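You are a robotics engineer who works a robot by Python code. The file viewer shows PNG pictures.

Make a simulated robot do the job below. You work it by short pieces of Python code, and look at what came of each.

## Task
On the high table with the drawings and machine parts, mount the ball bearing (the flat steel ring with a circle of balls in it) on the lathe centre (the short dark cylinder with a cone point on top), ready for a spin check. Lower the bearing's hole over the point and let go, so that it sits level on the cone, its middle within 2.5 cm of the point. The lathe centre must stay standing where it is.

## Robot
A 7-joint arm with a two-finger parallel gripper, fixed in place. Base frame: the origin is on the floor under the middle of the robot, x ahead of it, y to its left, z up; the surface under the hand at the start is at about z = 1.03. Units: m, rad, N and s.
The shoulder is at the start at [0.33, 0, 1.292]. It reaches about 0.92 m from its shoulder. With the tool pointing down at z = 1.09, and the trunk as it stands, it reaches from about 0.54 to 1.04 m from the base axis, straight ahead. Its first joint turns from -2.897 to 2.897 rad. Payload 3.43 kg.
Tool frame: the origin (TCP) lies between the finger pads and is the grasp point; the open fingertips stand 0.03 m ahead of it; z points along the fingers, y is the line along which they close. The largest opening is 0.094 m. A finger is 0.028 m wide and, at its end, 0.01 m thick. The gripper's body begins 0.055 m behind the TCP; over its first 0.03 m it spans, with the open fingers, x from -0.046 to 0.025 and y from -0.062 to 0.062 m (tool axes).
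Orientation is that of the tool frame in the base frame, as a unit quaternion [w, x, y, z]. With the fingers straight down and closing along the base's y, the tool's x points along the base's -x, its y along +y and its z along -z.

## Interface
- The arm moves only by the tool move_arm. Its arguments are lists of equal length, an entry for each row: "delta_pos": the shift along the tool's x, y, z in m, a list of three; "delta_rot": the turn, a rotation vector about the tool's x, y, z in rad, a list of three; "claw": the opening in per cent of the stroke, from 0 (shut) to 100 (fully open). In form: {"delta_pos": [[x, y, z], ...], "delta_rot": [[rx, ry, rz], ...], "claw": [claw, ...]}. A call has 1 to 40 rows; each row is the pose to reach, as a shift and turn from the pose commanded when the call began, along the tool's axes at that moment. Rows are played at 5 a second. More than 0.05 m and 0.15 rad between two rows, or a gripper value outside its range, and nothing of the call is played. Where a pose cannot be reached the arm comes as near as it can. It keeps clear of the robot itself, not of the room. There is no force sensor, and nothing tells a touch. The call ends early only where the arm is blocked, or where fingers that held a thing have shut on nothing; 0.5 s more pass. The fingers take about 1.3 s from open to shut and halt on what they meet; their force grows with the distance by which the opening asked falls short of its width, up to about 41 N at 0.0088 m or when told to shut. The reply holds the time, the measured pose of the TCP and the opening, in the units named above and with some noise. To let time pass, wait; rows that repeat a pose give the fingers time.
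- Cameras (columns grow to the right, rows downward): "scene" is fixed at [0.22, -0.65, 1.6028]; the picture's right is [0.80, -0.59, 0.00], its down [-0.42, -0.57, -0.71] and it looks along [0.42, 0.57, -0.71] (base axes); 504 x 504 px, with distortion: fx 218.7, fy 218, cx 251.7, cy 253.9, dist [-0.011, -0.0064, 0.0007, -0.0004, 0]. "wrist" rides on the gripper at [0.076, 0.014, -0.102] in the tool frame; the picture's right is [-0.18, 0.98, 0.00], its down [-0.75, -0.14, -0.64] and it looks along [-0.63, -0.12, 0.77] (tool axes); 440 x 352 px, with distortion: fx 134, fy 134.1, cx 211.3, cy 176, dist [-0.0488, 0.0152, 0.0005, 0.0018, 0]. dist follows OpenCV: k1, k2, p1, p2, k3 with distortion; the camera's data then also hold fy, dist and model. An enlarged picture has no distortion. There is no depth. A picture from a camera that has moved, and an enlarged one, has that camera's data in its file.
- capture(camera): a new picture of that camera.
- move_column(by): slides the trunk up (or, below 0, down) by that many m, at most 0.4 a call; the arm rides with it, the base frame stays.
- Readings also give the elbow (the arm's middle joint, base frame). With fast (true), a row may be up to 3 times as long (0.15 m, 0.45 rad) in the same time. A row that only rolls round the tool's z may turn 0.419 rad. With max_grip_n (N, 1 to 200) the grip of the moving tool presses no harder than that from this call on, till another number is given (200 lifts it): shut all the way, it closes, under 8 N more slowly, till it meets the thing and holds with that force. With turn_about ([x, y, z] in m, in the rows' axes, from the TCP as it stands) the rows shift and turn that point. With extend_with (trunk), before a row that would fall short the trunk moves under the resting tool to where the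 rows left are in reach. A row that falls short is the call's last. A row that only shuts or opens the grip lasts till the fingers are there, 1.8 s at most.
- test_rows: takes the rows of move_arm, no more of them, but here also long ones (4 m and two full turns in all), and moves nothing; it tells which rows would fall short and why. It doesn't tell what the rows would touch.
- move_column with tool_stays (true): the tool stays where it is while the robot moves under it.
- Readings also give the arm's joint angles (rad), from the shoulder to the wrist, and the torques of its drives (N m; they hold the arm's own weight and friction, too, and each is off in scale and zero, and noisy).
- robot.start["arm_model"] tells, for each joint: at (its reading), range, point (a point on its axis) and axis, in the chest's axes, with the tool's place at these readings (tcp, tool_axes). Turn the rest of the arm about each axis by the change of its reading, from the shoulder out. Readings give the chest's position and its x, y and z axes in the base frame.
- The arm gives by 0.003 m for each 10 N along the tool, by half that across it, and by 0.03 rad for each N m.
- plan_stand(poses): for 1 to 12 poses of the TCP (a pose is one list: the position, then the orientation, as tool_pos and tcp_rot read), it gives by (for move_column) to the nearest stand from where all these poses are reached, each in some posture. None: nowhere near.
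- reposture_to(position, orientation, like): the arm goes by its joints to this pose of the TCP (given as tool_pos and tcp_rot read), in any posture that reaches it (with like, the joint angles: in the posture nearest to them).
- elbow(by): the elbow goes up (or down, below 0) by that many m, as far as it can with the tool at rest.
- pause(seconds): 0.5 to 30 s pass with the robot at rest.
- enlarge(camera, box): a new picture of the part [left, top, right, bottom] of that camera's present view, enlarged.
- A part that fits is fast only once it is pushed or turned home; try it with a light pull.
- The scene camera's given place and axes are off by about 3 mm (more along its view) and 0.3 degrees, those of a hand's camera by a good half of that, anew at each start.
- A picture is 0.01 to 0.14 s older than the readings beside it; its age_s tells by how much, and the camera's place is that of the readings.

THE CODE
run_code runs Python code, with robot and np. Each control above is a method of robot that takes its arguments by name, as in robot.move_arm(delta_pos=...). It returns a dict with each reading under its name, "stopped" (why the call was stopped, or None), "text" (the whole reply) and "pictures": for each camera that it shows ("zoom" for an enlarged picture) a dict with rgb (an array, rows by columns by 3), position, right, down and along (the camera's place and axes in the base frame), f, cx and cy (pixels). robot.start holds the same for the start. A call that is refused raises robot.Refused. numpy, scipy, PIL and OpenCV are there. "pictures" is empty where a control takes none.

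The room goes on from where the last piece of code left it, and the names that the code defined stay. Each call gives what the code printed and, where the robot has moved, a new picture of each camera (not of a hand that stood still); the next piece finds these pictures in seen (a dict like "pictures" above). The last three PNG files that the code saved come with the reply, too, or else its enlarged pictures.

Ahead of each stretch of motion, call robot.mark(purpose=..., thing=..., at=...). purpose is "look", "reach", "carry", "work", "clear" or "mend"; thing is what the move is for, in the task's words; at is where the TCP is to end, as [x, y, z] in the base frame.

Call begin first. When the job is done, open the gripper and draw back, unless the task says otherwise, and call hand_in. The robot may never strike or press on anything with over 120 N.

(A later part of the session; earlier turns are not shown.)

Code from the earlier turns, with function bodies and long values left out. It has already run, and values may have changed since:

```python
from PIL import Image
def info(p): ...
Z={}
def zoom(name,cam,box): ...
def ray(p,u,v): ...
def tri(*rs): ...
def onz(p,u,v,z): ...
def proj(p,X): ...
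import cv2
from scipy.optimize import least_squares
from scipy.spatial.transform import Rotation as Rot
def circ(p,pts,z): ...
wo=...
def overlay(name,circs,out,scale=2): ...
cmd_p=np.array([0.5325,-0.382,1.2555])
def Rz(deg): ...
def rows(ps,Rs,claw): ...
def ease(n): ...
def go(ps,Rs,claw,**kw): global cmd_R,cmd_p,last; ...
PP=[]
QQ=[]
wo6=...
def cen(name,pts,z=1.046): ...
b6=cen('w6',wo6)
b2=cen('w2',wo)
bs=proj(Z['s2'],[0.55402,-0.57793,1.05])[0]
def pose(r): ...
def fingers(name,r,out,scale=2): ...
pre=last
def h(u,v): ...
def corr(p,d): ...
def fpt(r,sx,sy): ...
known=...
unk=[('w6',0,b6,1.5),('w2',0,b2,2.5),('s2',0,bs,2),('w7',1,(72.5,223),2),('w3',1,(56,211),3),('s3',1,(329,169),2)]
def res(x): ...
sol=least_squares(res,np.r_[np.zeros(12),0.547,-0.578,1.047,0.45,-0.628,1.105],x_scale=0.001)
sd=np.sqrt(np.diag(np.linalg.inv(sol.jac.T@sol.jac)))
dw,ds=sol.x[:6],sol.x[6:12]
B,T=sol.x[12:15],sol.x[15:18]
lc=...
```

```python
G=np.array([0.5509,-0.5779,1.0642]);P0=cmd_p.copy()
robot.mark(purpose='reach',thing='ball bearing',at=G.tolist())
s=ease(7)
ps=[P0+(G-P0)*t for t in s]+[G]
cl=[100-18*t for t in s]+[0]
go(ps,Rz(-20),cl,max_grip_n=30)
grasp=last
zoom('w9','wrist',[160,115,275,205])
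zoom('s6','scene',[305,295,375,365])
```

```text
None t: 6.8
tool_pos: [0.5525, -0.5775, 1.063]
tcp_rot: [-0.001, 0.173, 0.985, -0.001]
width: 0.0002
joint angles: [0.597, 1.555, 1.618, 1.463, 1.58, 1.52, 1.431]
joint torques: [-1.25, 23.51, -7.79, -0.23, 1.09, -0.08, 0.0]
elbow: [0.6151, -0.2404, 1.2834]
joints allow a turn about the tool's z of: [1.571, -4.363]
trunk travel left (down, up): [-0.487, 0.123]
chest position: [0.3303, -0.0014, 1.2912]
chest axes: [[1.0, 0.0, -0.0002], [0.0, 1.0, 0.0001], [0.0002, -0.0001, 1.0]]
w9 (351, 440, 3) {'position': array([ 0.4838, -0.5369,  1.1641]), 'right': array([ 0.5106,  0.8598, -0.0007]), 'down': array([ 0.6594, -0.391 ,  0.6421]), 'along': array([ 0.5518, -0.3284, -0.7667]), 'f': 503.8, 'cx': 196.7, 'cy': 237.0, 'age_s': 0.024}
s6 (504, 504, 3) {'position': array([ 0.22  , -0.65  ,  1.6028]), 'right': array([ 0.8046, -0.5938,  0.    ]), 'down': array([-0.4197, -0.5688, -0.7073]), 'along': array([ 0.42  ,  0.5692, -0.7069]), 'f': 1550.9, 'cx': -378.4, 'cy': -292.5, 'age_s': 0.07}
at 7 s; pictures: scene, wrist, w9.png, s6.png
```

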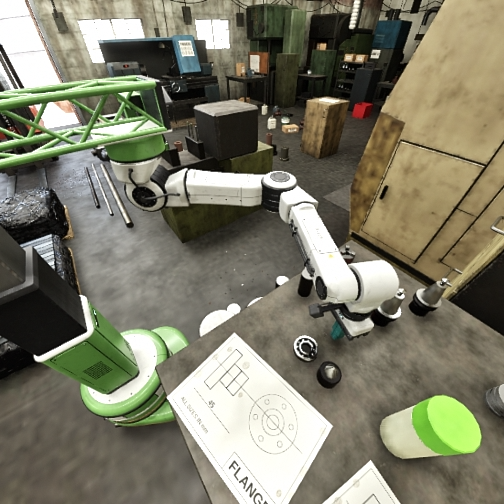

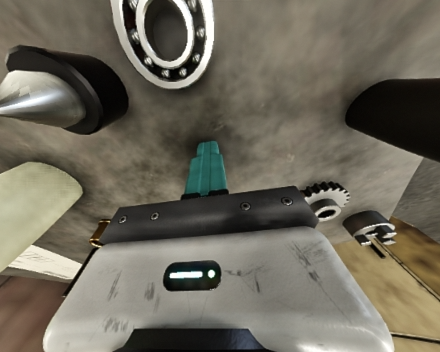

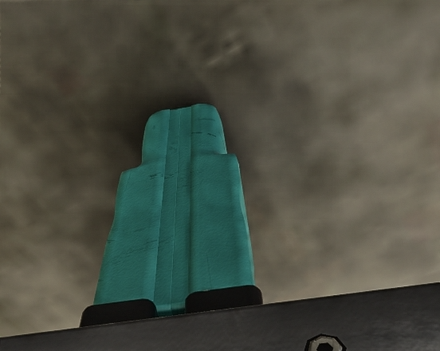

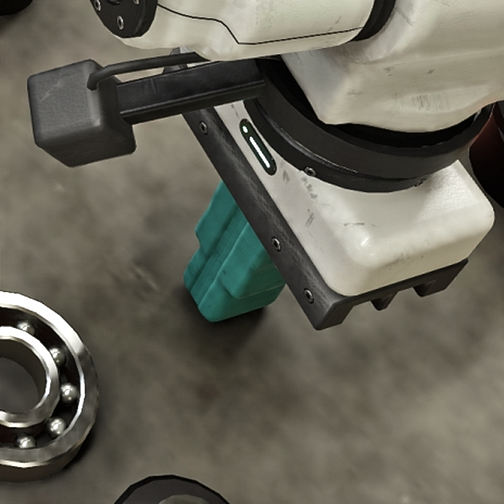

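```python
zoom('s7','scene',[280,322,352,394])
zoom('w10','wrist',[100,0,240,112])
zoom('w11','wrist',[0,30,150,150])
print(proj(corr(Z['s7'],ds),T))
```

```text
s7 (504, 504, 3) {'position': array([ 0.22  , -0.65  ,  1.6028]), 'right': array([ 0.8046, -0.5938,  0.    ]), 'down': array([-0.4197, -0.5688, -0.7073]), 'along': array([ 0.42  ,  0.5692, -0.7069]), 'f': 1502.4, 'cx': -193.4, 'cy': -470.0, 'age_s': 0.07}
w10 (351, 440, 3) {'position': array([ 0.4838, -0.5369,  1.1641]), 'right': array([ 0.5106,  0.8598, -0.0007]), 'down': array([ 0.6594, -0.391 ,  0.6421]), 'along': array([ 0.5518, -0.3284, -0.7667]), 'f': 396.7, 'cx': 349.0, 'cy': 542.4, 'age_s': 0.024}
w11 (351, 440, 3) {'position': array([ 0.4838, -0.5369,  1.1641]), 'right': array([ 0.5106,  0.8598, -0.0007]), 'down': array([ 0.6594, -0.391 ,  0.6421]), 'along': array([ 0.5518, -0.3284, -0.7667]), 'f': 373.0, 'cx': 609.6, 'cy': 424.0, 'age_s': 0.024}
[[379.9552 314.1409]]
at 7 s; pictures: s7.png, w10.png, w11.png
```

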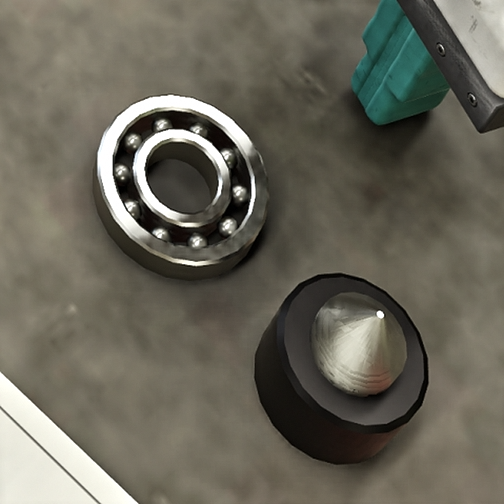

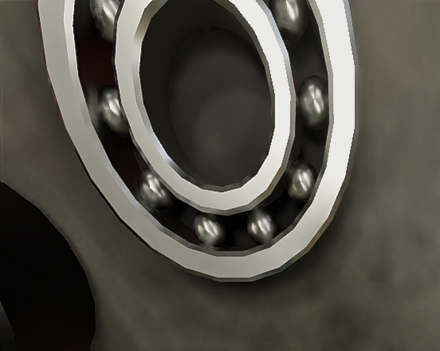

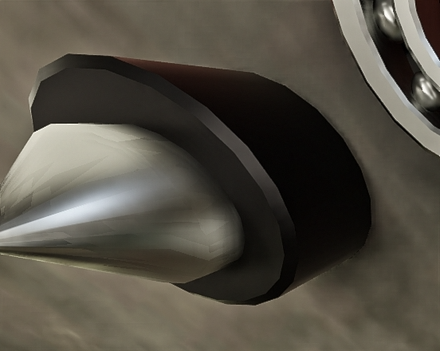

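```python
for n in ('w9','w10','w11'): Z[n+'c']=corr(Z[n],dw)
for n in ('s6','s7'): Z[n+'c']=corr(Z[n],ds)
wo10=[(35,0),(45,65),(66,130),(96,185),(133,228),(175,262),(215,281),(255,281),(290,265),(320,232),(344,182),(356,120),(357,50)]
print(circ(Z['w10c'],wo10,1.045))
so=[(97,160),(102,132),(120,108),(146,96),(175,95),(205,102),(232,120),(254,146),(266,180),(266,210),(255,238),(232,258),(200,265),(168,261),(138,245),(113,218),(100,190)]
c,_=circ(Z['s7c'],so,1.045);print(c,_)
fingers('w9c',last,'o1.png');fingers('s6c',last,'o2.png')
overlay('s7c',[(c[0],c[1],1.045,0.0308),(c[0],c[1],1.031,0.0308)]+lc,'o3.png')
```

```text
(array([ 0.4579, -0.5518,  0.0304]), np.float64(0.0003775516207244754))
[ 0.4575 -0.5525  0.031 ] 0.00026869799292303555
at 7 s; pictures: o1.png, o2.png, o3.png
```

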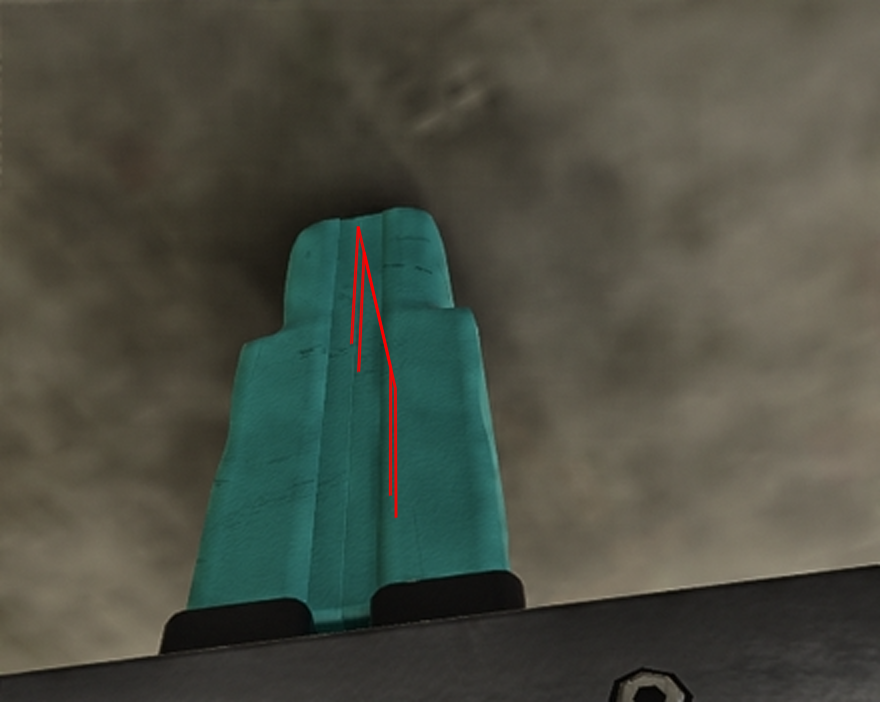

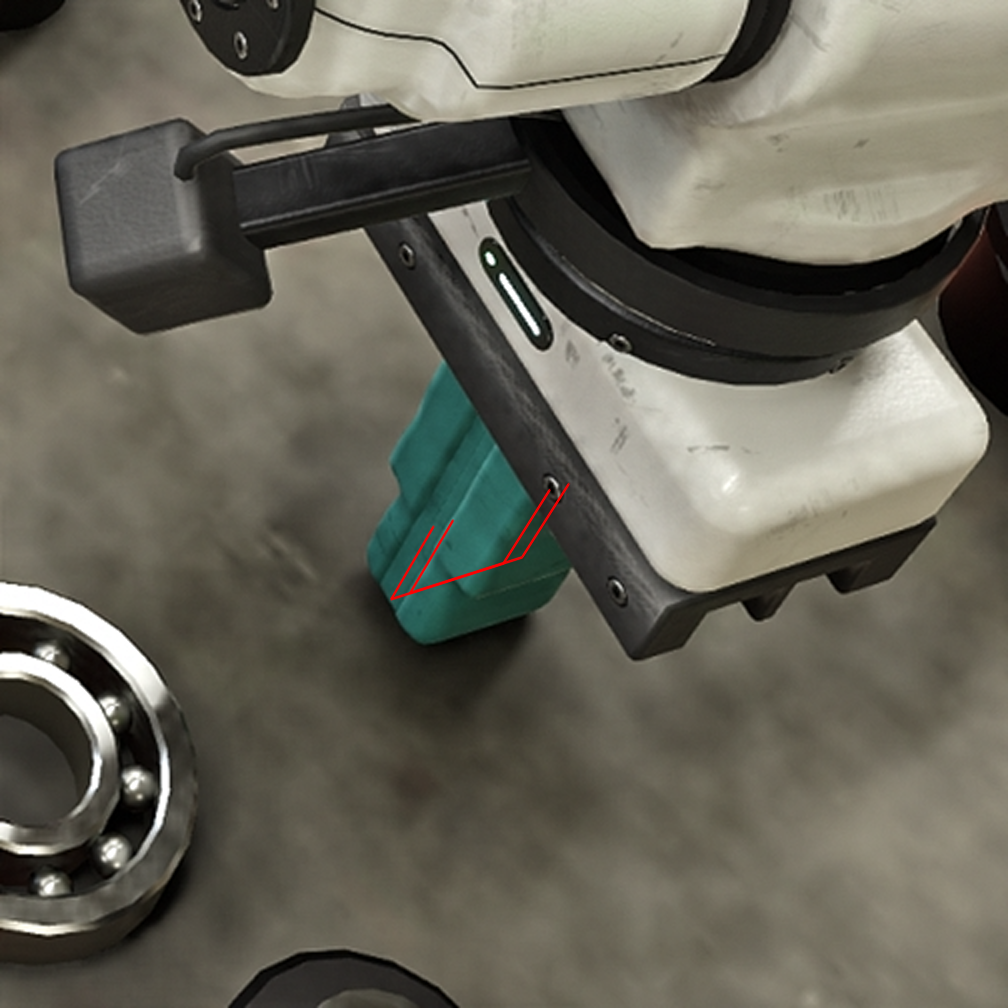

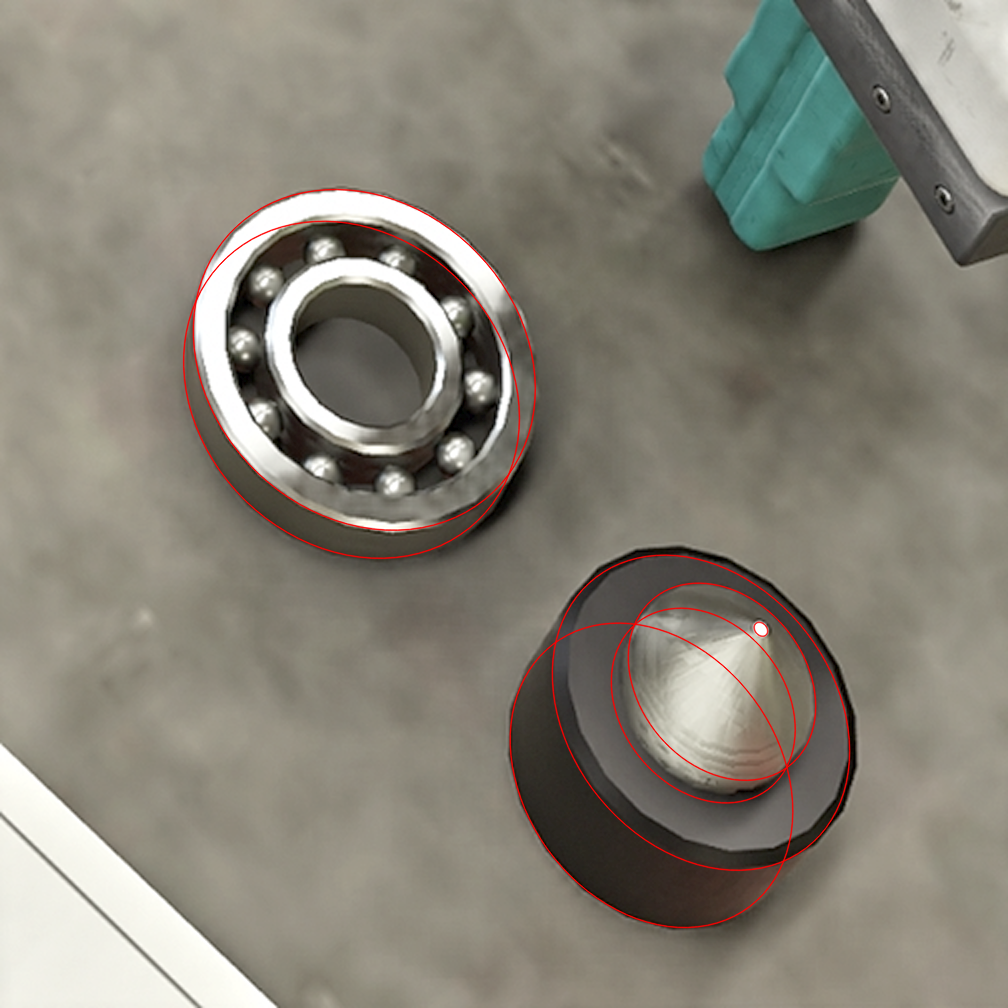

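```python
Z['s2c']=corr(Z['s2'],ds)
def angs(n,pts,c): return np.array([np.degrees(np.arctan2(*(onz(Z[n],*h(u,v),1.0385)[:2]-c)[::-1]))%36 for u,v in pts])
print(angs('s2c',[(305,378),(390,322),(680,527),(656,630),(570,690)],B[:2]),angs('s7c',[(266,286),(324,254),(480,388),(456,453),(394,487)],np.array([0.4576,-0.5523])))
B2=np.array([0.4577,-0.5521,1.046])
def bez(P,t):
    P=[np.array(p,float) for p in P]
    while len(P)>1: P=[a*(1-t)+b*t for a,b in zip(P,P[1:])]
    return P[0]
E=np.array([B2[0],B2[1],1.10])
s=ease(12)
ps=[bez([cmd_p,cmd_p+[0,0.005,0.09],E+[0,0.004,0.075],E],t) for t in s]
Rs=[Rz(-20-30*min(1,t*1.3)) for t in s]
# clearance of the fingers (taken as open) from the lathe centre
def clear(p,R,w=0.083):
    pts=np.array([[x,sg*(w/2+y),z] for x in (-.014,0,.014) for sg in(-1,1) for y in (0,.008,.016) for z in np.linspace(-.05,.03,17)])@R.T+p
    dz=T[2]-pts[:,2];rr=np.where(dz>0.033,0.0235,np.clip(0.001+dz*0.56,0,0.0145))
    return np.min(np.hypot(np.linalg.norm(pts[:,:2]-T[:2],axis=1)-rr,np.clip(-dz,0,1)))
print([round(clear(p,R),3) for p,R in zip(ps,Rs)],clear(np.r_[B2[:2],1.063],Rz(-50)))
print(np.array(ps))
tr=robot.test_rows(**rows(ps,Rs,88))['text'];print(tr)
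assert 'every row' in tr and min(clear(p,R) for p,R in zip(ps,Rs))>0.012
robot.mark(purpose='mend',thing='ball bearing',at=E.tolist())
go(ps,Rs,88)
pre2=last
zoom('w12','wrist',[165,110,260,186])
zoom('s8','scene',[275,310,359,394])
```

```text
[28.1903 28.1362 27.5512 28.4924 29.0818] [25.53   24.2559 24.9469 25.8454 25.3203]
[np.float64(0.043), np.float64(0.04), np.float64(0.042), np.float64(0.038), np.float64(0.035), np.float64(0.03), np.float64(0.025), np.float64(0.03), np.float64(0.034), np.float64(0.03), np.float64(0.026), np.float64(0.026)] 0.0171093792813439
[[ 0.5508 -0.5776  1.0694]
 [ 0.5494 -0.5765  1.0831]
 [ 0.5448 -0.5743  1.1012]
 [ 0.5354 -0.5709  1.1198]
 [ 0.5213 -0.5664  1.135 ]
 [ 0.5043 -0.5616  1.144 ]
 [ 0.4873 -0.5572  1.1454]
 [ 0.4732 -0.5539  1.1395]
 [ 0.4638 -0.5521  1.1282]
 [ 0.4592 -0.5517  1.1151]
 [ 0.4578 -0.5519  1.1043]
 [ 0.4577 -0.5521  1.1   ]]
every row is in reach
None t: 9.6
tool_pos: [0.458, -0.5531, 1.0993]
tcp_rot: [-0.001, 0.421, 0.907, 0.001]
width: 0.0826
joint angles: [0.614, 1.599, 1.566, 1.723, 1.543, 1.573, 1.674]
joint torques: [-1.13, 21.24, -8.36, -0.78, 1.02, -0.08, 0.07]
elbow: [0.6116, -0.2453, 1.3045]
joints allow a turn about the tool's z of: [1.222, -4.712]
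trunk travel left (down, up): [-0.487, 0.123]
chest position: [0.3303, -0.0015, 1.2915]
chest axes: [[1.0, 0.0, -0.0002], [0.0, 1.0, 0.0001], [0.0002, -0.0001, 1.0]]
w12 (351, 440, 3) {'position': array([ 0.419 , -0.4856,  1.1989]), 'right': array([0.87  , 0.493 , 0.0018]), 'down': array([ 0.3769, -0.6675,  0.6423]), 'along': array([ 0.3179, -0.5581, -0.7665]), 'f': 608.3, 'cx': 215.0, 'cy': 304.9, 'age_s': 0.055}
s8 (504, 504, 3) {'position': array([ 0.22  , -0.65  ,  1.6028]), 'right': array([ 0.8046, -0.5938,  0.    ]), 'down': array([-0.4197, -0.5688, -0.7073]), 'along': array([ 0.42  ,  0.5692, -0.7069]), 'f': 1288.0, 'cx': -136.1, 'cy': -331.6, 'age_s': 0.067}
at 10 s; pictures: scene, wrist, w12.png, s8.png
```

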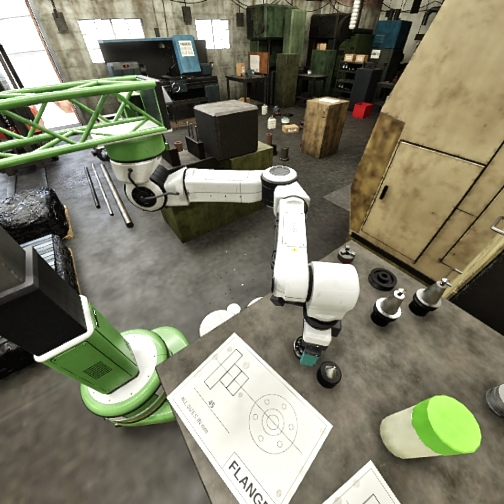

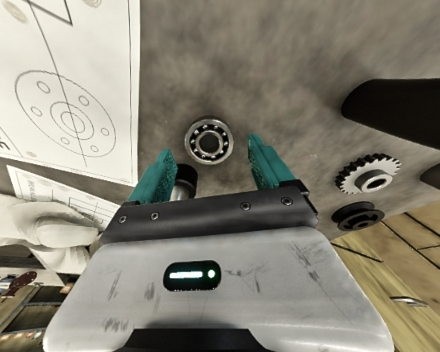

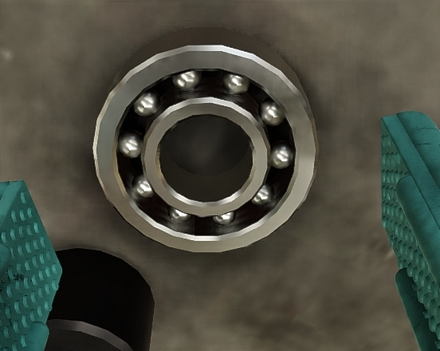

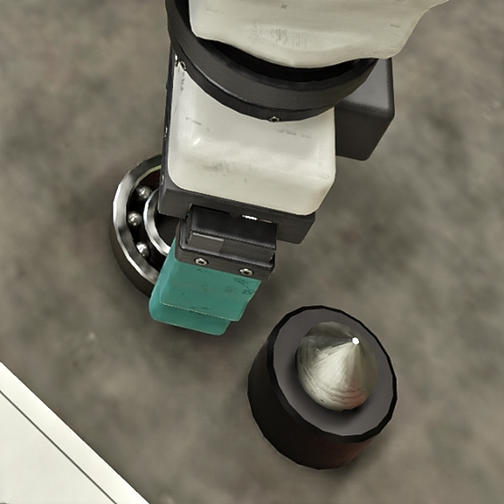

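```python
Z['w12c']=corr(Z['w12'],dw);Z['s8c']=corr(Z['s8'],ds)
wo12=[(93,149),(97,122),(109,95),(130,71),(157,54),(187,45),(220,44),(250,53),(277,70),(298,92),(311,119),(316,147),(313,175),(303,201),(285,224),(262,241),(234,251),(205,253),(175,247),(148,235),(123,215),(104,186)]
for z in (1.04,1.045,1.05):
    c,e=circ(Z['w12c'],wo12,z);tp,tR=pose(last);print(z,c,e,tR.T@(np.r_[c[:2],z]-tp))
fingers('w12c',last,'o1.png');fingers('s8c',last,'o2.png')
zoom('w13','wrist',[235,125,305,195])
```

```text
1.04 [ 0.4595 -0.5563  0.0314] 0.00041700166508633113 [-0.0035 -0.001   0.0593]
1.045 [ 0.4583 -0.5541  0.0304] 0.0004036115953351471 [-0.0011 -0.0004  0.0543]
1.05 [ 0.4571 -0.5518  0.0294] 0.000390235446051327 [0.0014 0.0001 0.0493]
w13 (351, 440, 3) {'position': array([ 0.419 , -0.4856,  1.1989]), 'right': array([0.87  , 0.493 , 0.0018]), 'down': array([ 0.3769, -0.6675,  0.6423]), 'along': array([ 0.3179, -0.5581, -0.7665]), 'f': 656.7, 'cx': -73.0, 'cy': 256.1, 'age_s': 0.055}
at 10 s; pictures: o1.png, o2.png, w13.png
```

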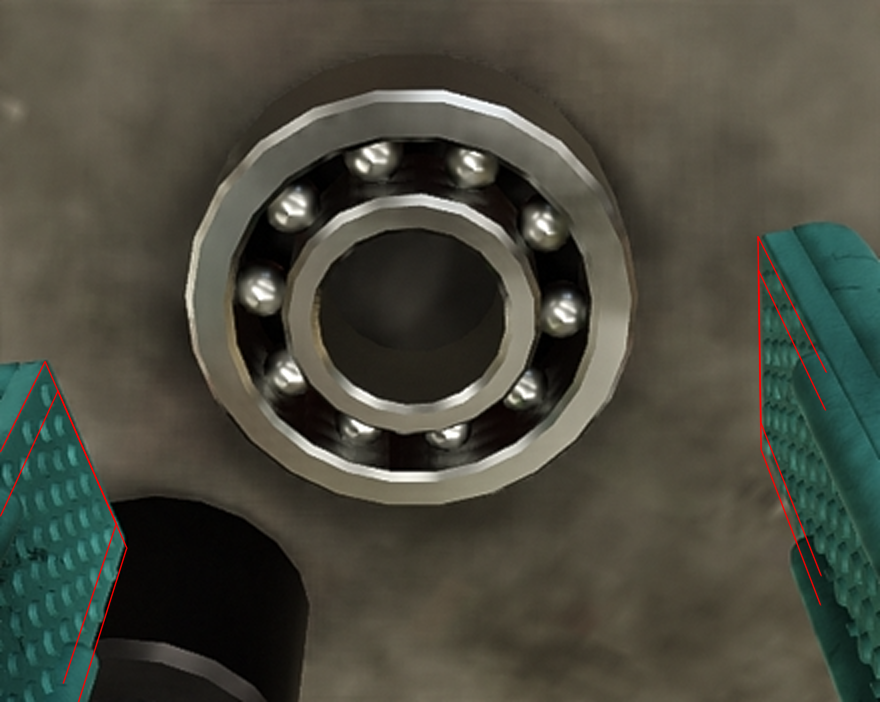

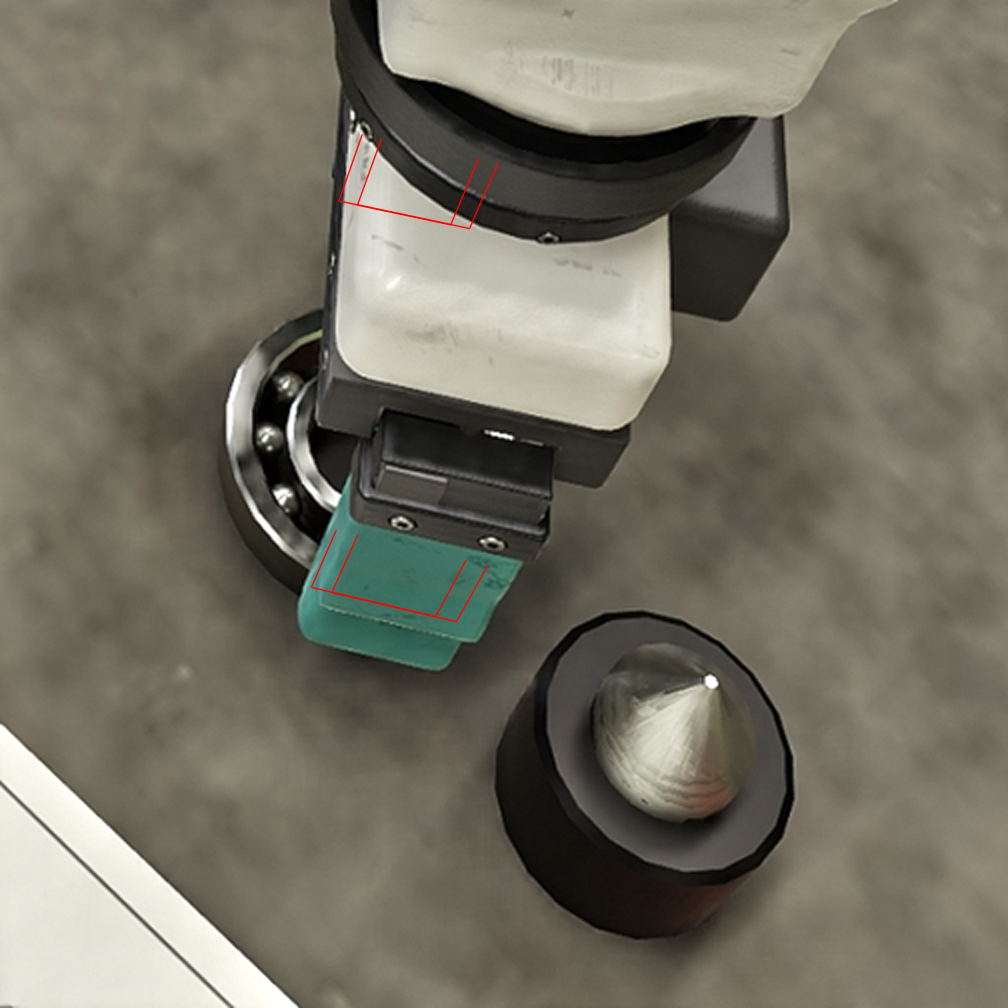

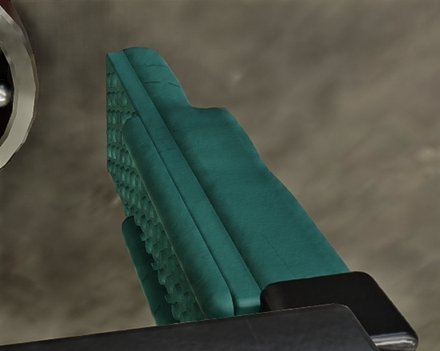

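```python
G=np.array([0.4575,-0.5524,1.0648]);P0=cmd_p.copy()
robot.mark(purpose='mend',thing='ball bearing',at=G.tolist())
s=ease(5)
go([P0+(G-P0)*t for t in s],Rz(-50),[88,84,80,76,76])
low=last
zoom('w14','wrist',[160,120,270,208])
zoom('s9','scene',[275,310,359,394])
```

```text
None t: 11.0
tool_pos: [0.4559, -0.5528, 1.0651]
tcp_rot: [-0.001, 0.421, 0.907, 0.001]
width: 0.0715
joint angles: [0.616, 1.553, 1.616, 1.721, 1.595, 1.531, 1.672]
joint torques: [-1.06, 22.14, -8.51, -0.21, 0.97, 0.01, 0.05]
elbow: [0.612, -0.2459, 1.2869]
joints allow a turn about the tool's z of: [1.222, -4.712]
trunk travel left (down, up): [-0.487, 0.123]
chest position: [0.3303, -0.0014, 1.2915]
chest axes: [[1.0, 0.0, -0.0001], [0.0, 1.0, 0.0001], [0.0001, -0.0001, 1.0]]
w14 (351, 440, 3) {'position': array([ 0.4175, -0.485 ,  1.1665]), 'right': array([0.8697, 0.4934, 0.0009]), 'down': array([ 0.3784, -0.6682,  0.6406]), 'along': array([ 0.3167, -0.5568, -0.7679]), 'f': 527.0, 'cx': 205.7, 'cy': 223.6, 'age_s': 0.054}
s9 (504, 504, 3) {'position': array([ 0.22  , -0.65  ,  1.6028]), 'right': array([ 0.8046, -0.5938,  0.    ]), 'down': array([-0.4197, -0.5688, -0.7073]), 'along': array([ 0.42  ,  0.5692, -0.7069]), 'f': 1288.0, 'cx': -136.1, 'cy': -331.6, 'age_s': 0.066}
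at 11 s; pictures: scene, wrist, w14.png, s9.png
```

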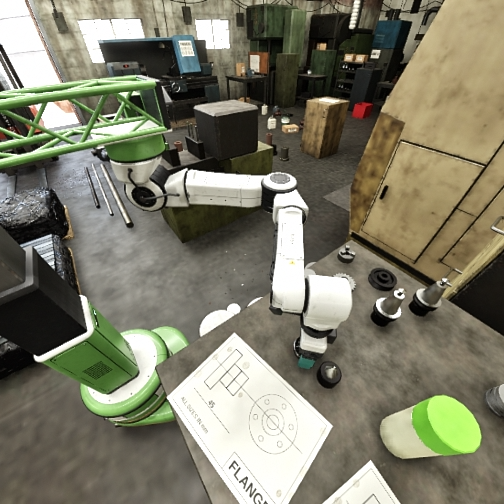

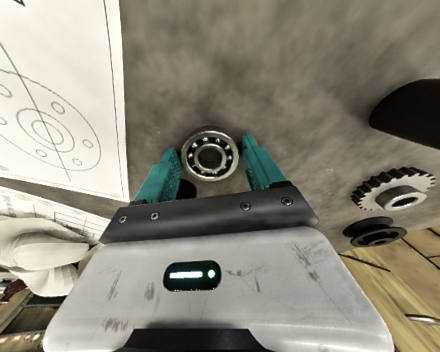

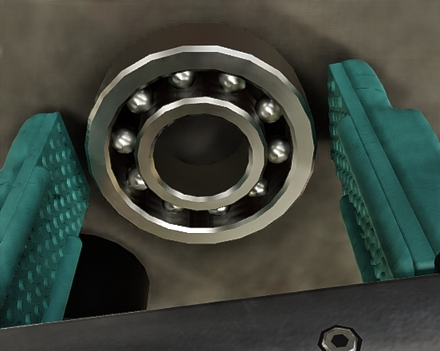

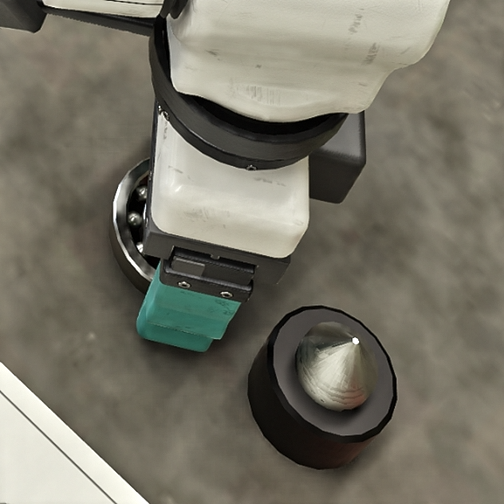

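```python
Z['w14c']=corr(Z['w14'],dw)
wo14=[(85,151),(88,123),(100,95),(121,72),(150,55),(182,46),(217,45),(249,54),(277,71),(298,94),(311,121),(315,149),(311,176),(299,200),(280,220),(256,234),(229,242),(201,245),(172,241),(143,232),(117,215),(97,187)]
for z in (1.04,1.045,1.05):
    c,e=circ(Z['w14c'],wo14,z);tp,tR=pose(last);print(z,c,e,tR.T@(np.r_[c[:2],z]-tp))
print(tri(*[ray(Z[n],*cen(n,pts)) for n,pts in (('w14c',wo14),('w12c',wo12),('w10c',wo10),('s7c',so))]))
print(tR.T@(Z['w14']['position']-tp))
```

```text
1.04 [ 0.4598 -0.5569  0.0324] 0.0003117533773275367 [-0.0057  0.0003  0.0251]
1.045 [ 0.4583 -0.554   0.0311] 0.0002993059364996538 [-0.0025  0.001   0.0201]
1.05 [ 0.4567 -0.5512  0.0298] 0.0002868591730604328 [0.0007 0.0016 0.0151]
(array([ 0.4577, -0.5526,  1.0465]), [np.float64(0.0004721744167336424), np.float64(0.0007079883941229026), np.float64(0.001138223851012714), np.float64(0.0007658209653626756)])
[ 0.0768  0.0145 -0.1012]
at 11 s; pictures: none, as the robot has not moved
```

```python
robot.mark(purpose='mend',thing='ball bearing',at=cmd_p.tolist())
go([cmd_p.copy()],Rz(-50),0,max_grip_n=7.5)
grasp=last
zoom('w15','wrist',[160,120,270,208])
zoom('s10','scene',[275,310,359,394])
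```

```text
None t: 12.8
tool_pos: [0.4561, -0.5526, 1.0654]
tcp_rot: [-0.001, 0.421, 0.907, 0.0]
width: 0.0612
joint angles: [0.616, 1.555, 1.614, 1.721, 1.593, 1.531, 1.672]
joint torques: [-0.74, 21.54, -8.13, -1.1, 1.04, 0.02, 0.08]
elbow: [0.612, -0.2459, 1.2869]
joints allow a turn about the tool's z of: [1.222, -4.712]
trunk travel left (down, up): [-0.487, 0.123]
chest position: [0.3303, -0.0014, 1.2915]
chest axes: [[1.0, 0.0, -0.0001], [0.0, 1.0, 0.0001], [0.0001, -0.0001, 1.0]]
w15 (351, 440, 3) {'position': array([ 0.4178, -0.485 ,  1.1668]), 'right': array([0.8698, 0.4933, 0.0007]), 'down': array([ 0.3785, -0.6683,  0.6404]), 'along': array([ 0.3164, -0.5568, -0.768 ]), 'f': 527.0, 'cx': 205.7, 'cy': 223.6, 'age_s': 0.052}
s10 (504, 504, 3) {'position': array([ 0.22  , -0.65  ,  1.6028]), 'right': array([ 0.8046, -0.5938,  0.    ]), 'down': array([-0.4197, -0.5688, -0.7073]), 'along': array([ 0.42  ,  0.5692, -0.7069]), 'f': 1288.0, 'cx': -136.1, 'cy': -331.6, 'age_s': 0.064}
at 13 s; pictures: scene, wrist, w15.png, s10.png
```

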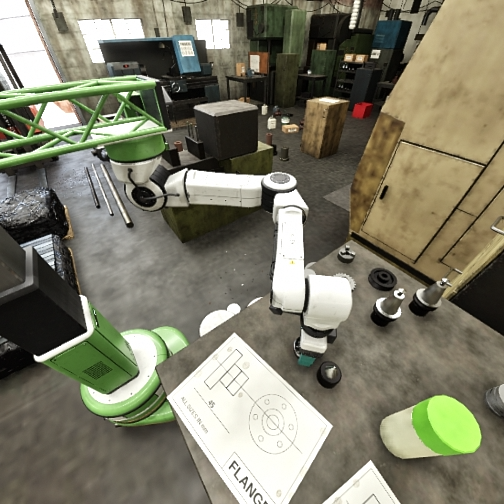

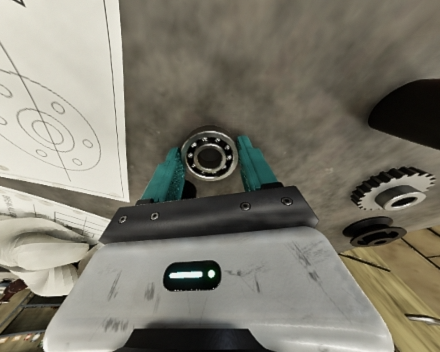

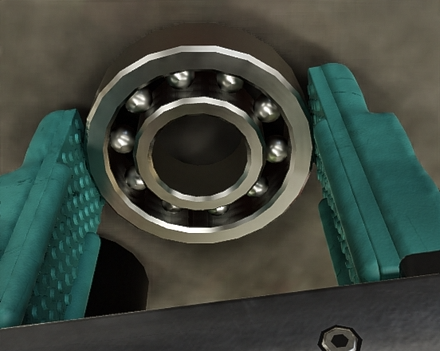

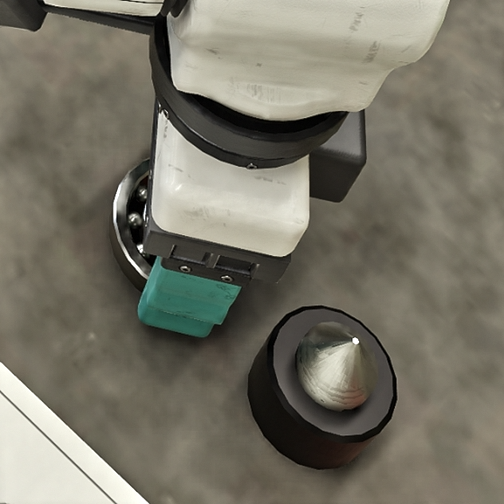

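```python
P0=cmd_p.copy();L=P0+[0,0,0.025]
robot.mark(purpose='carry',thing='ball bearing',at=L.tolist())
go([P0+(L-P0)*t for t in ease(4)],Rz(-50),0)
zoom('w16','wrist',[160,120,270,208])
zoom('s11','scene',[275,310,359,394])
```

```text
None t: 13.9
tool_pos: [0.458, -0.5517, 1.0902]
tcp_rot: [-0.001, 0.421, 0.907, 0.0]
width: 0.0612
joint angles: [0.614, 1.588, 1.581, 1.724, 1.555, 1.559, 1.674]
joint torques: [-0.19, 22.62, -8.89, -1.01, 1.04, 0.03, 0.08]
elbow: [0.6088, -0.2444, 1.297]
joints allow a turn about the tool's z of: [1.222, -4.712]
trunk travel left (down, up): [-0.487, 0.123]
chest position: [0.3303, -0.0015, 1.2915]
chest axes: [[1.0, 0.0, -0.0002], [0.0, 1.0, 0.0001], [0.0002, -0.0001, 1.0]]
w16 (351, 440, 3) {'position': array([ 0.4182, -0.4847,  1.1904]), 'right': array([ 0.8694,  0.4941, -0.    ]), 'down': array([ 0.3792, -0.6671,  0.6412]), 'along': array([ 0.3169, -0.5575, -0.7673]), 'f': 527.0, 'cx': 205.7, 'cy': 223.6, 'age_s': 0.051}
s11 (504, 504, 3) {'position': array([ 0.22  , -0.65  ,  1.6028]), 'right': array([ 0.8046, -0.5938,  0.    ]), 'down': array([-0.4197, -0.5688, -0.7073]), 'along': array([ 0.42  ,  0.5692, -0.7069]), 'f': 1288.0, 'cx': -136.1, 'cy': -331.6, 'age_s': 0.096}
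at 14 s; pictures: scene, wrist, w16.png, s11.png
```

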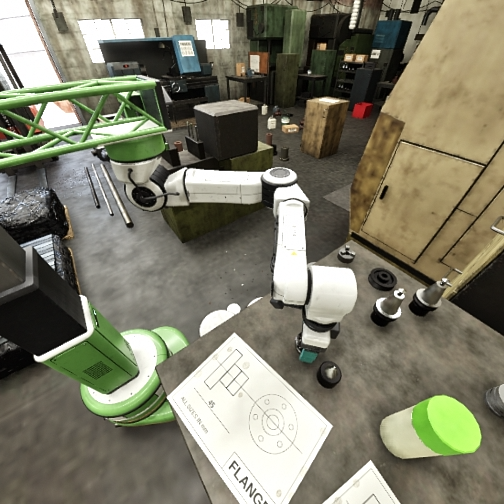

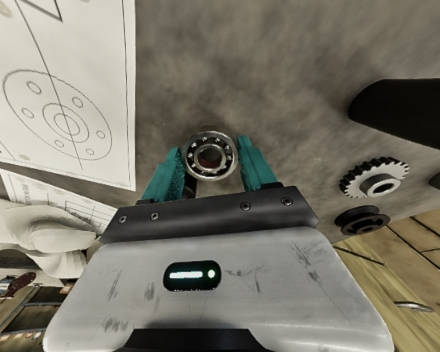

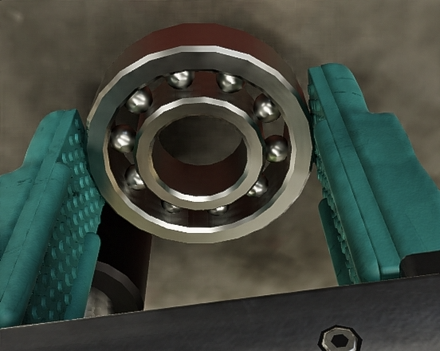

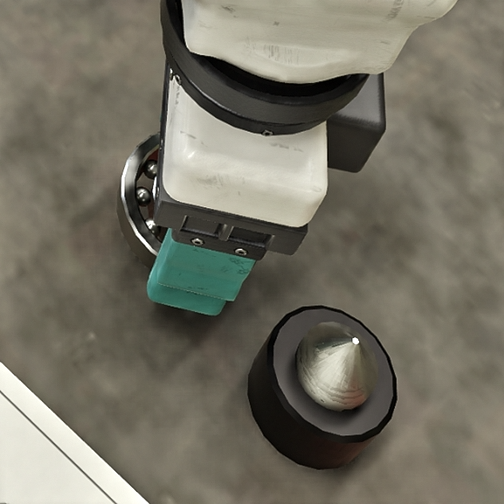

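```python
H=np.array([0.4505,-0.6276,1.141]);P0=cmd_p.copy()
ps=[bez([P0,P0+[0,0,0.07],H+[0,0.006,0.04],H],t) for t in ease(11)]
print(np.array(ps))
robot.mark(purpose='carry',thing='ball bearing',at=H.tolist())
go(ps,Rz(-50),0)
hov=last
zoom('w17','wrist',[160,120,270,208])
zoom('s12','scene',[290,325,374,409])
```

```text
[[ 0.4575 -0.5525  1.0946]
 [ 0.4573 -0.5539  1.107 ]
 [ 0.4569 -0.5585  1.1232]
 [ 0.456  -0.5676  1.1394]
 [ 0.4547 -0.5805  1.1522]
 [ 0.4533 -0.5951  1.1596]
 [ 0.452  -0.6087  1.1608]
 [ 0.4511 -0.6188  1.1569]
 [ 0.4507 -0.6247  1.1501]
 [ 0.4505 -0.6271  1.1437]
 [ 0.4505 -0.6276  1.141 ]]
None t: 16.4
tool_pos: [0.4503, -0.6288, 1.1422]
tcp_rot: [-0.001, 0.421, 0.907, 0.0]
width: 0.0612
joint angles: [0.834, 1.658, 1.538, 1.33, 1.494, 1.625, 1.843]
joint torques: [-1.22, 26.13, -7.88, -1.13, 1.19, -0.02, 0.0]
elbow: [0.548, -0.3018, 1.3279]
joints allow a turn about the tool's z of: [1.047, -4.887]
trunk travel left (down, up): [-0.487, 0.123]
chest position: [0.3303, -0.0015, 1.2915]
chest axes: [[1.0, 0.0, -0.0002], [0.0, 1.0, 0.0002], [0.0002, -0.0002, 1.0]]
w17 (351, 440, 3) {'position': array([ 0.4115, -0.5606,  1.2425]), 'right': array([0.8697, 0.4937, 0.0016]), 'down': array([ 0.3777, -0.6674,  0.6418]), 'along': array([ 0.3179, -0.5575, -0.7669]), 'f': 527.0, 'cx': 205.7, 'cy': 223.6, 'age_s': 0.048}
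s12 (504, 504, 3) {'position': array([ 0.22  , -0.65  ,  1.6028]), 'right': array([ 0.8046, -0.5938,  0.    ]), 'down': array([-0.4197, -0.5688, -0.7073]), 'along': array([ 0.42  ,  0.5692, -0.7069]), 'f': 1279.8, 'cx': -223.4, 'cy': -418.1, 'age_s': 0.061}
at 16 s; pictures: scene, wrist, w17.png, s12.png
```

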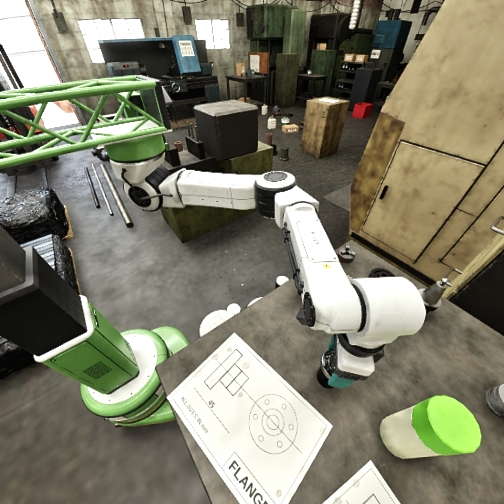

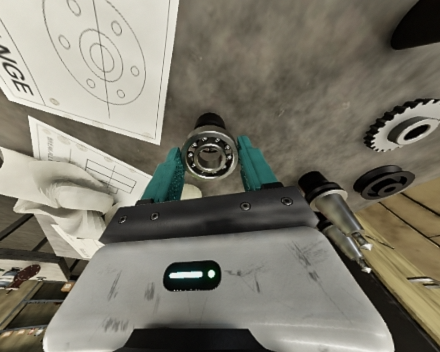

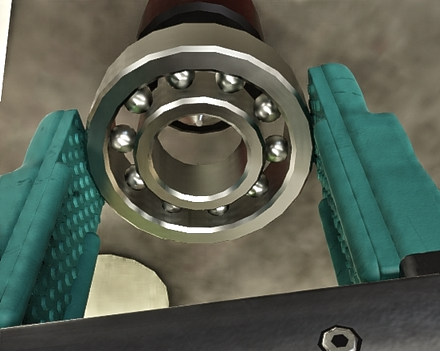

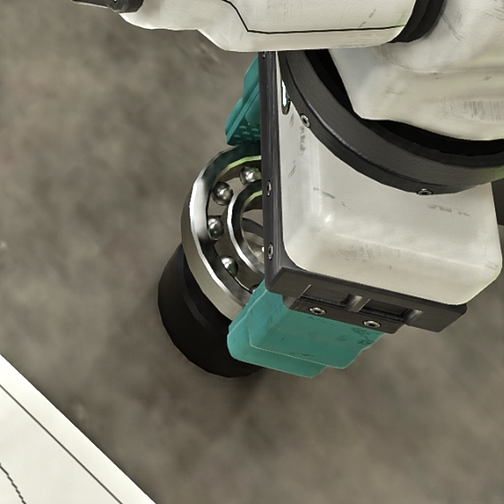

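```python
zoom('w18','wrist',[175,108,247,184])
Z['w18c']=corr(Z['w18'],dw);Z['w17c']=corr(Z['w17'],dw);Z['s12c']=corr(Z['s12'],ds)
tp,tR=pose(last)
print('tip predicted',proj(Z['w18c'],T),proj(Z['w17c'],T))
wo17=[(u-2.2,v-0.7) for u,v in wo14]
for z in (1.121,1.123,1.125): print(z,circ(Z['w17c'],wo17,z))
c,_=circ(Z['w17c'],wo17,1.1228)
bc=[(c[0],c[1],1.1228,0.0307),(c[0],c[1],1.1088,0.0307),(c[0],c[1],1.1228,0.0127),(c[0],c[1],1.1088,0.0127)]
lc=[(T[0],T[1],T[2],0.001),(T[0],T[1],T[2]-0.036,0.0235),(T[0],T[1],T[2]-0.072,0.0235)]
overlay('w18c',bc+lc,'o1.png',3);overlay('s12c',bc+lc,'o2.png')
```

```text
w18 (351, 440, 3) {'position': array([ 0.4115, -0.5606,  1.2425]), 'right': array([0.8697, 0.4937, 0.0016]), 'down': array([ 0.3777, -0.6674,  0.6418]), 'along': array([ 0.3179, -0.5575, -0.7669]), 'f': 608.9, 'cx': 221.8, 'cy': 314.0, 'age_s': 0.048}
tip predicted [[214.8326 192.8941]] [[199.6697 118.7834]]
1.121 (array([ 0.4519, -0.6299,  0.0311]), np.float64(0.00029131578884342076))
1.123 (array([ 0.4513, -0.6288,  0.0306]), np.float64(0.0002864690129565528))
1.125 (array([ 0.4506, -0.6277,  0.0301]), np.float64(0.00028162240296816603))
at 16 s; pictures: w18.png, o1.png, o2.png
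```

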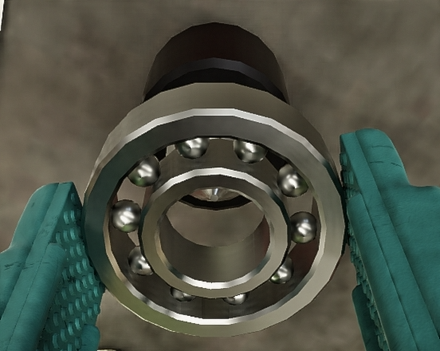

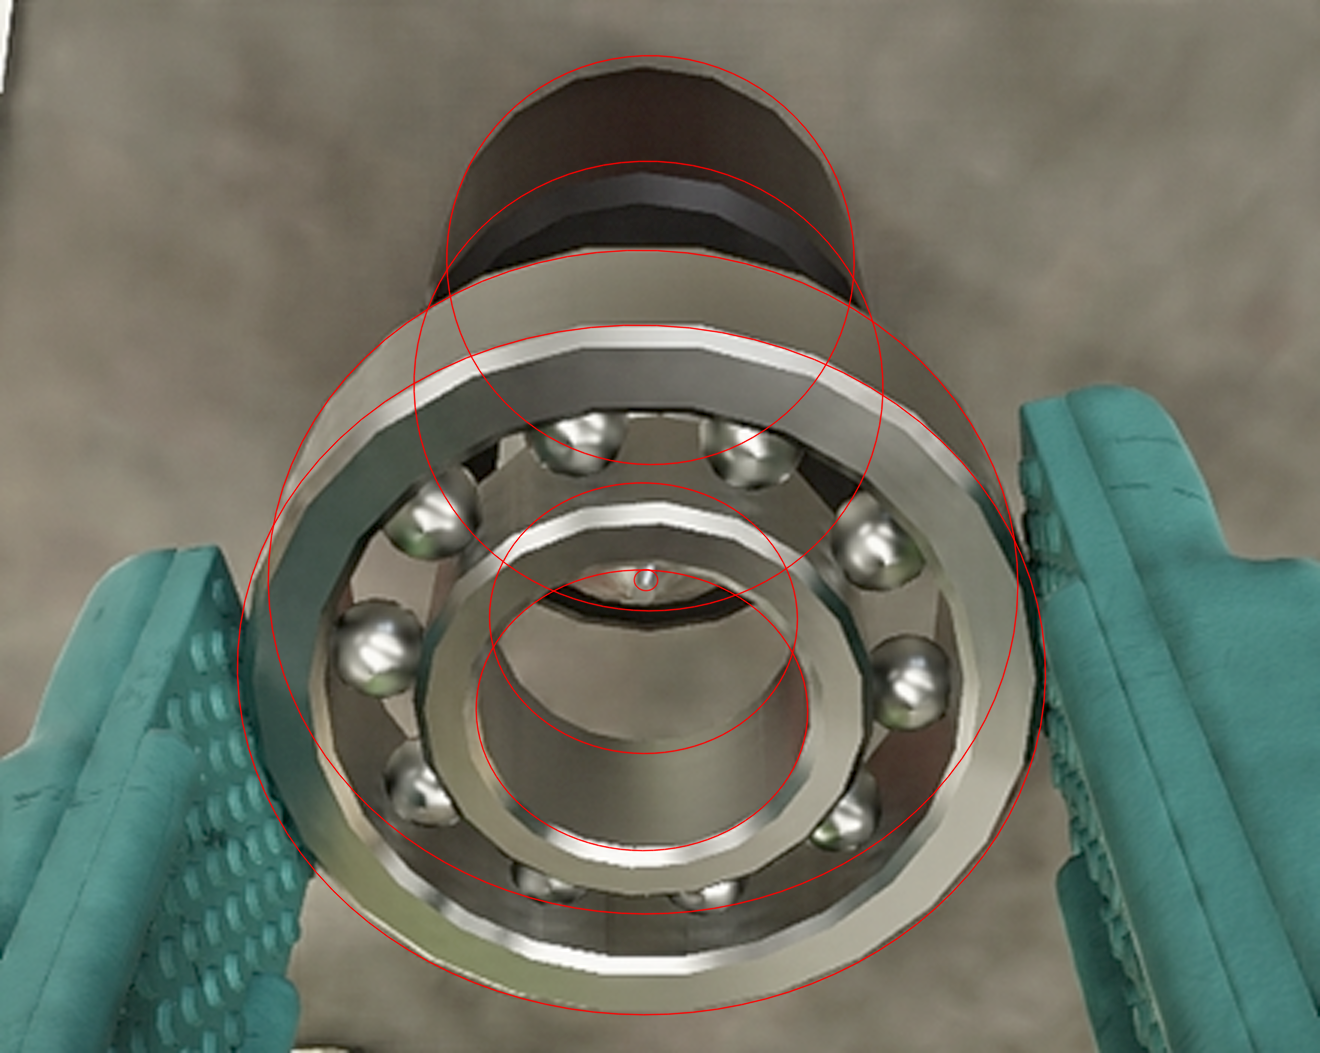

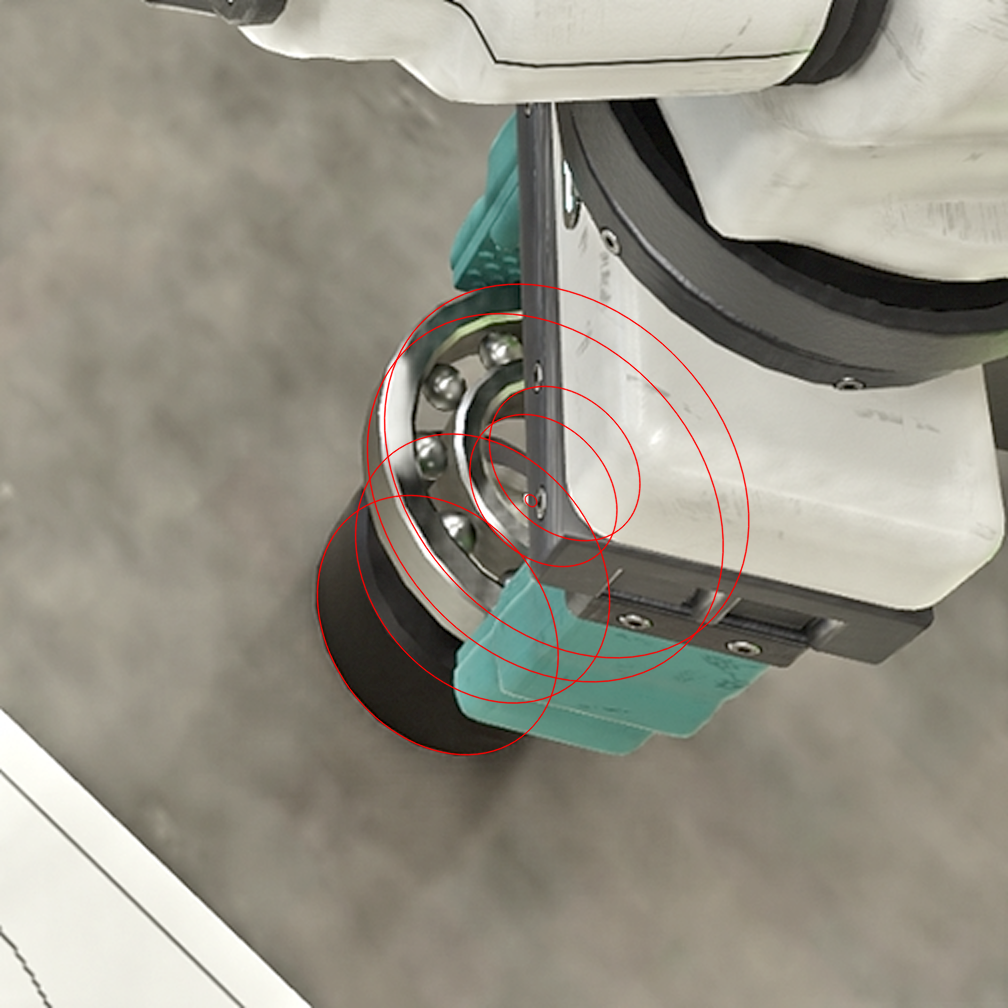

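```python
P0=cmd_p.copy();D=P0+[0.0009,-0.0009,-0.024]
robot.mark(purpose='carry',thing='ball bearing',at=D.tolist())
go([P0+(D-P0)*t for t in ease(6)],Rz(-50),0)
near=last
zoom('w19','wrist',[175,118,247,184])
zoom('s13','scene',[305,340,365,400])
Z['w19c']=corr(Z['w19'],dw);Z['s13c']=corr(Z['s13'],ds)
print(proj(Z['w19c'],T))
```

```text
None t: 17.9
tool_pos: [0.4506, -0.629, 1.1176]
tcp_rot: [-0.001, 0.421, 0.907, 0.001]
width: 0.0613
joint angles: [0.834, 1.627, 1.56, 1.333, 1.517, 1.595, 1.843]
joint torques: [-1.39, 24.3, -7.25, -1.44, 1.39, -0.29, 0.0]
elbow: [0.5516, -0.2972, 1.312]
joints allow a turn about the tool's z of: [1.047, -4.887]
trunk travel left (down, up): [-0.487, 0.123]
chest position: [0.3302, -0.0014, 1.2916]
chest axes: [[1.0, 0.0, -0.0001], [0.0, 1.0, 0.0001], [0.0001, -0.0001, 1.0]]
w19 (351, 440, 3) {'position': array([ 0.4121, -0.561 ,  1.218 ]), 'right': array([ 0.8695,  0.4938, -0.0001]), 'down': array([ 0.3798, -0.6686,  0.6394]), 'along': array([ 0.3157, -0.556 , -0.7689]), 'f': 703.8, 'cx': 221.9, 'cy': 308.3, 'age_s': 0.047}
s13 (504, 504, 3) {'position': array([ 0.22  , -0.65  ,  1.6028]), 'right': array([ 0.8046, -0.5938,  0.    ]), 'down': array([-0.4197, -0.5688, -0.7073]), 'along': array([ 0.42  ,  0.5692, -0.7069]), 'f': 1791.7, 'cx': -436.4, 'cy': -709.4, 'age_s': 0.093}
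[[212.1793 229.4344]]
at 18 s; pictures: scene, wrist, w19.png, s13.png
```

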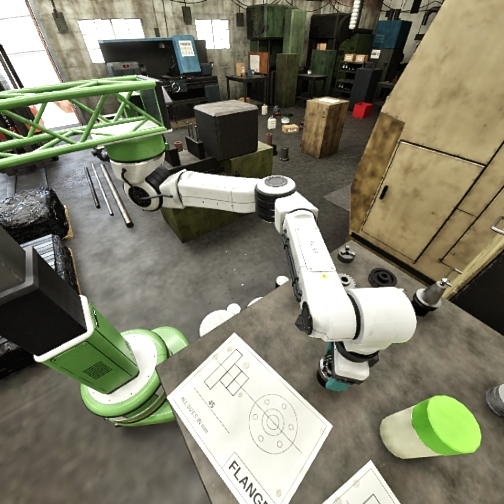

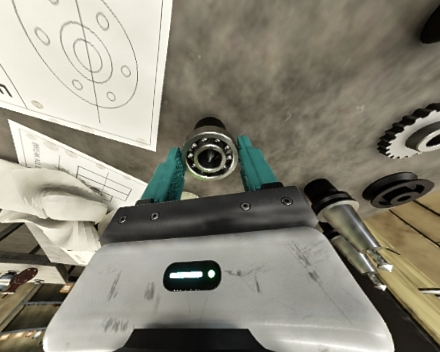

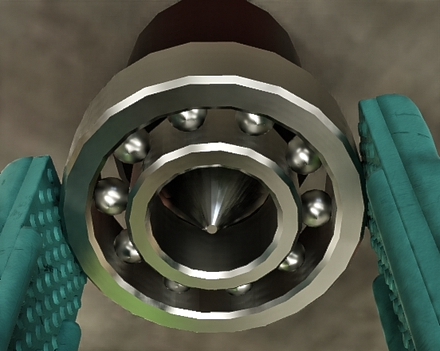

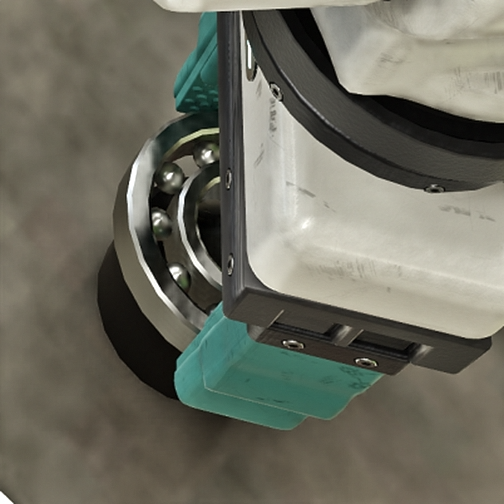

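```python
zoom('w20','wrist',[160,120,270,208])
zoom('w21','wrist',[175,108,247,184]);Z['w21c']=corr(Z['w21'],dw);Z['w20c']=corr(Z['w20'],dw)
a=np.hstack([cv2.resize(Z[n]['rgb'][0:260,70:330],None,fx=2.5,fy=2.5,interpolation=cv2.INTER_CUBIC) for n in('w17','w20')])
Image.fromarray((255*(a/255.)**0.7).astype(np.uint8)).save('o0.png')
zt=1.1228-0.0245
c,_=circ(Z['w20c'],wo17,zt);print(c)
bc=[(c[0],c[1],zt,0.0307),(c[0],c[1],zt-.014,0.0307),(c[0],c[1],zt,0.0127),(c[0],c[1],zt-.014,0.0127)]
overlay('w21c',bc+lc,'o1.png',3);overlay('s13c',bc+lc,'o2.png')
```

```text
w20 (351, 440, 3) {'position': array([ 0.4121, -0.561 ,  1.218 ]), 'right': array([ 0.8695,  0.4938, -0.0001]), 'down': array([ 0.3798, -0.6686,  0.6394]), 'along': array([ 0.3157, -0.556 , -0.7689]), 'f': 527.0, 'cx': 205.7, 'cy': 223.6, 'age_s': 0.047}
w21 (351, 440, 3) {'position': array([ 0.4121, -0.561 ,  1.218 ]), 'right': array([ 0.8695,  0.4938, -0.0001]), 'down': array([ 0.3798, -0.6686,  0.6394]), 'along': array([ 0.3157, -0.556 , -0.7689]), 'f': 608.9, 'cx': 221.8, 'cy': 314.0, 'age_s': 0.047}
[ 0.4515 -0.6289  0.0306]
at 18 s; pictures: o0.png, o1.png, o2.png
```

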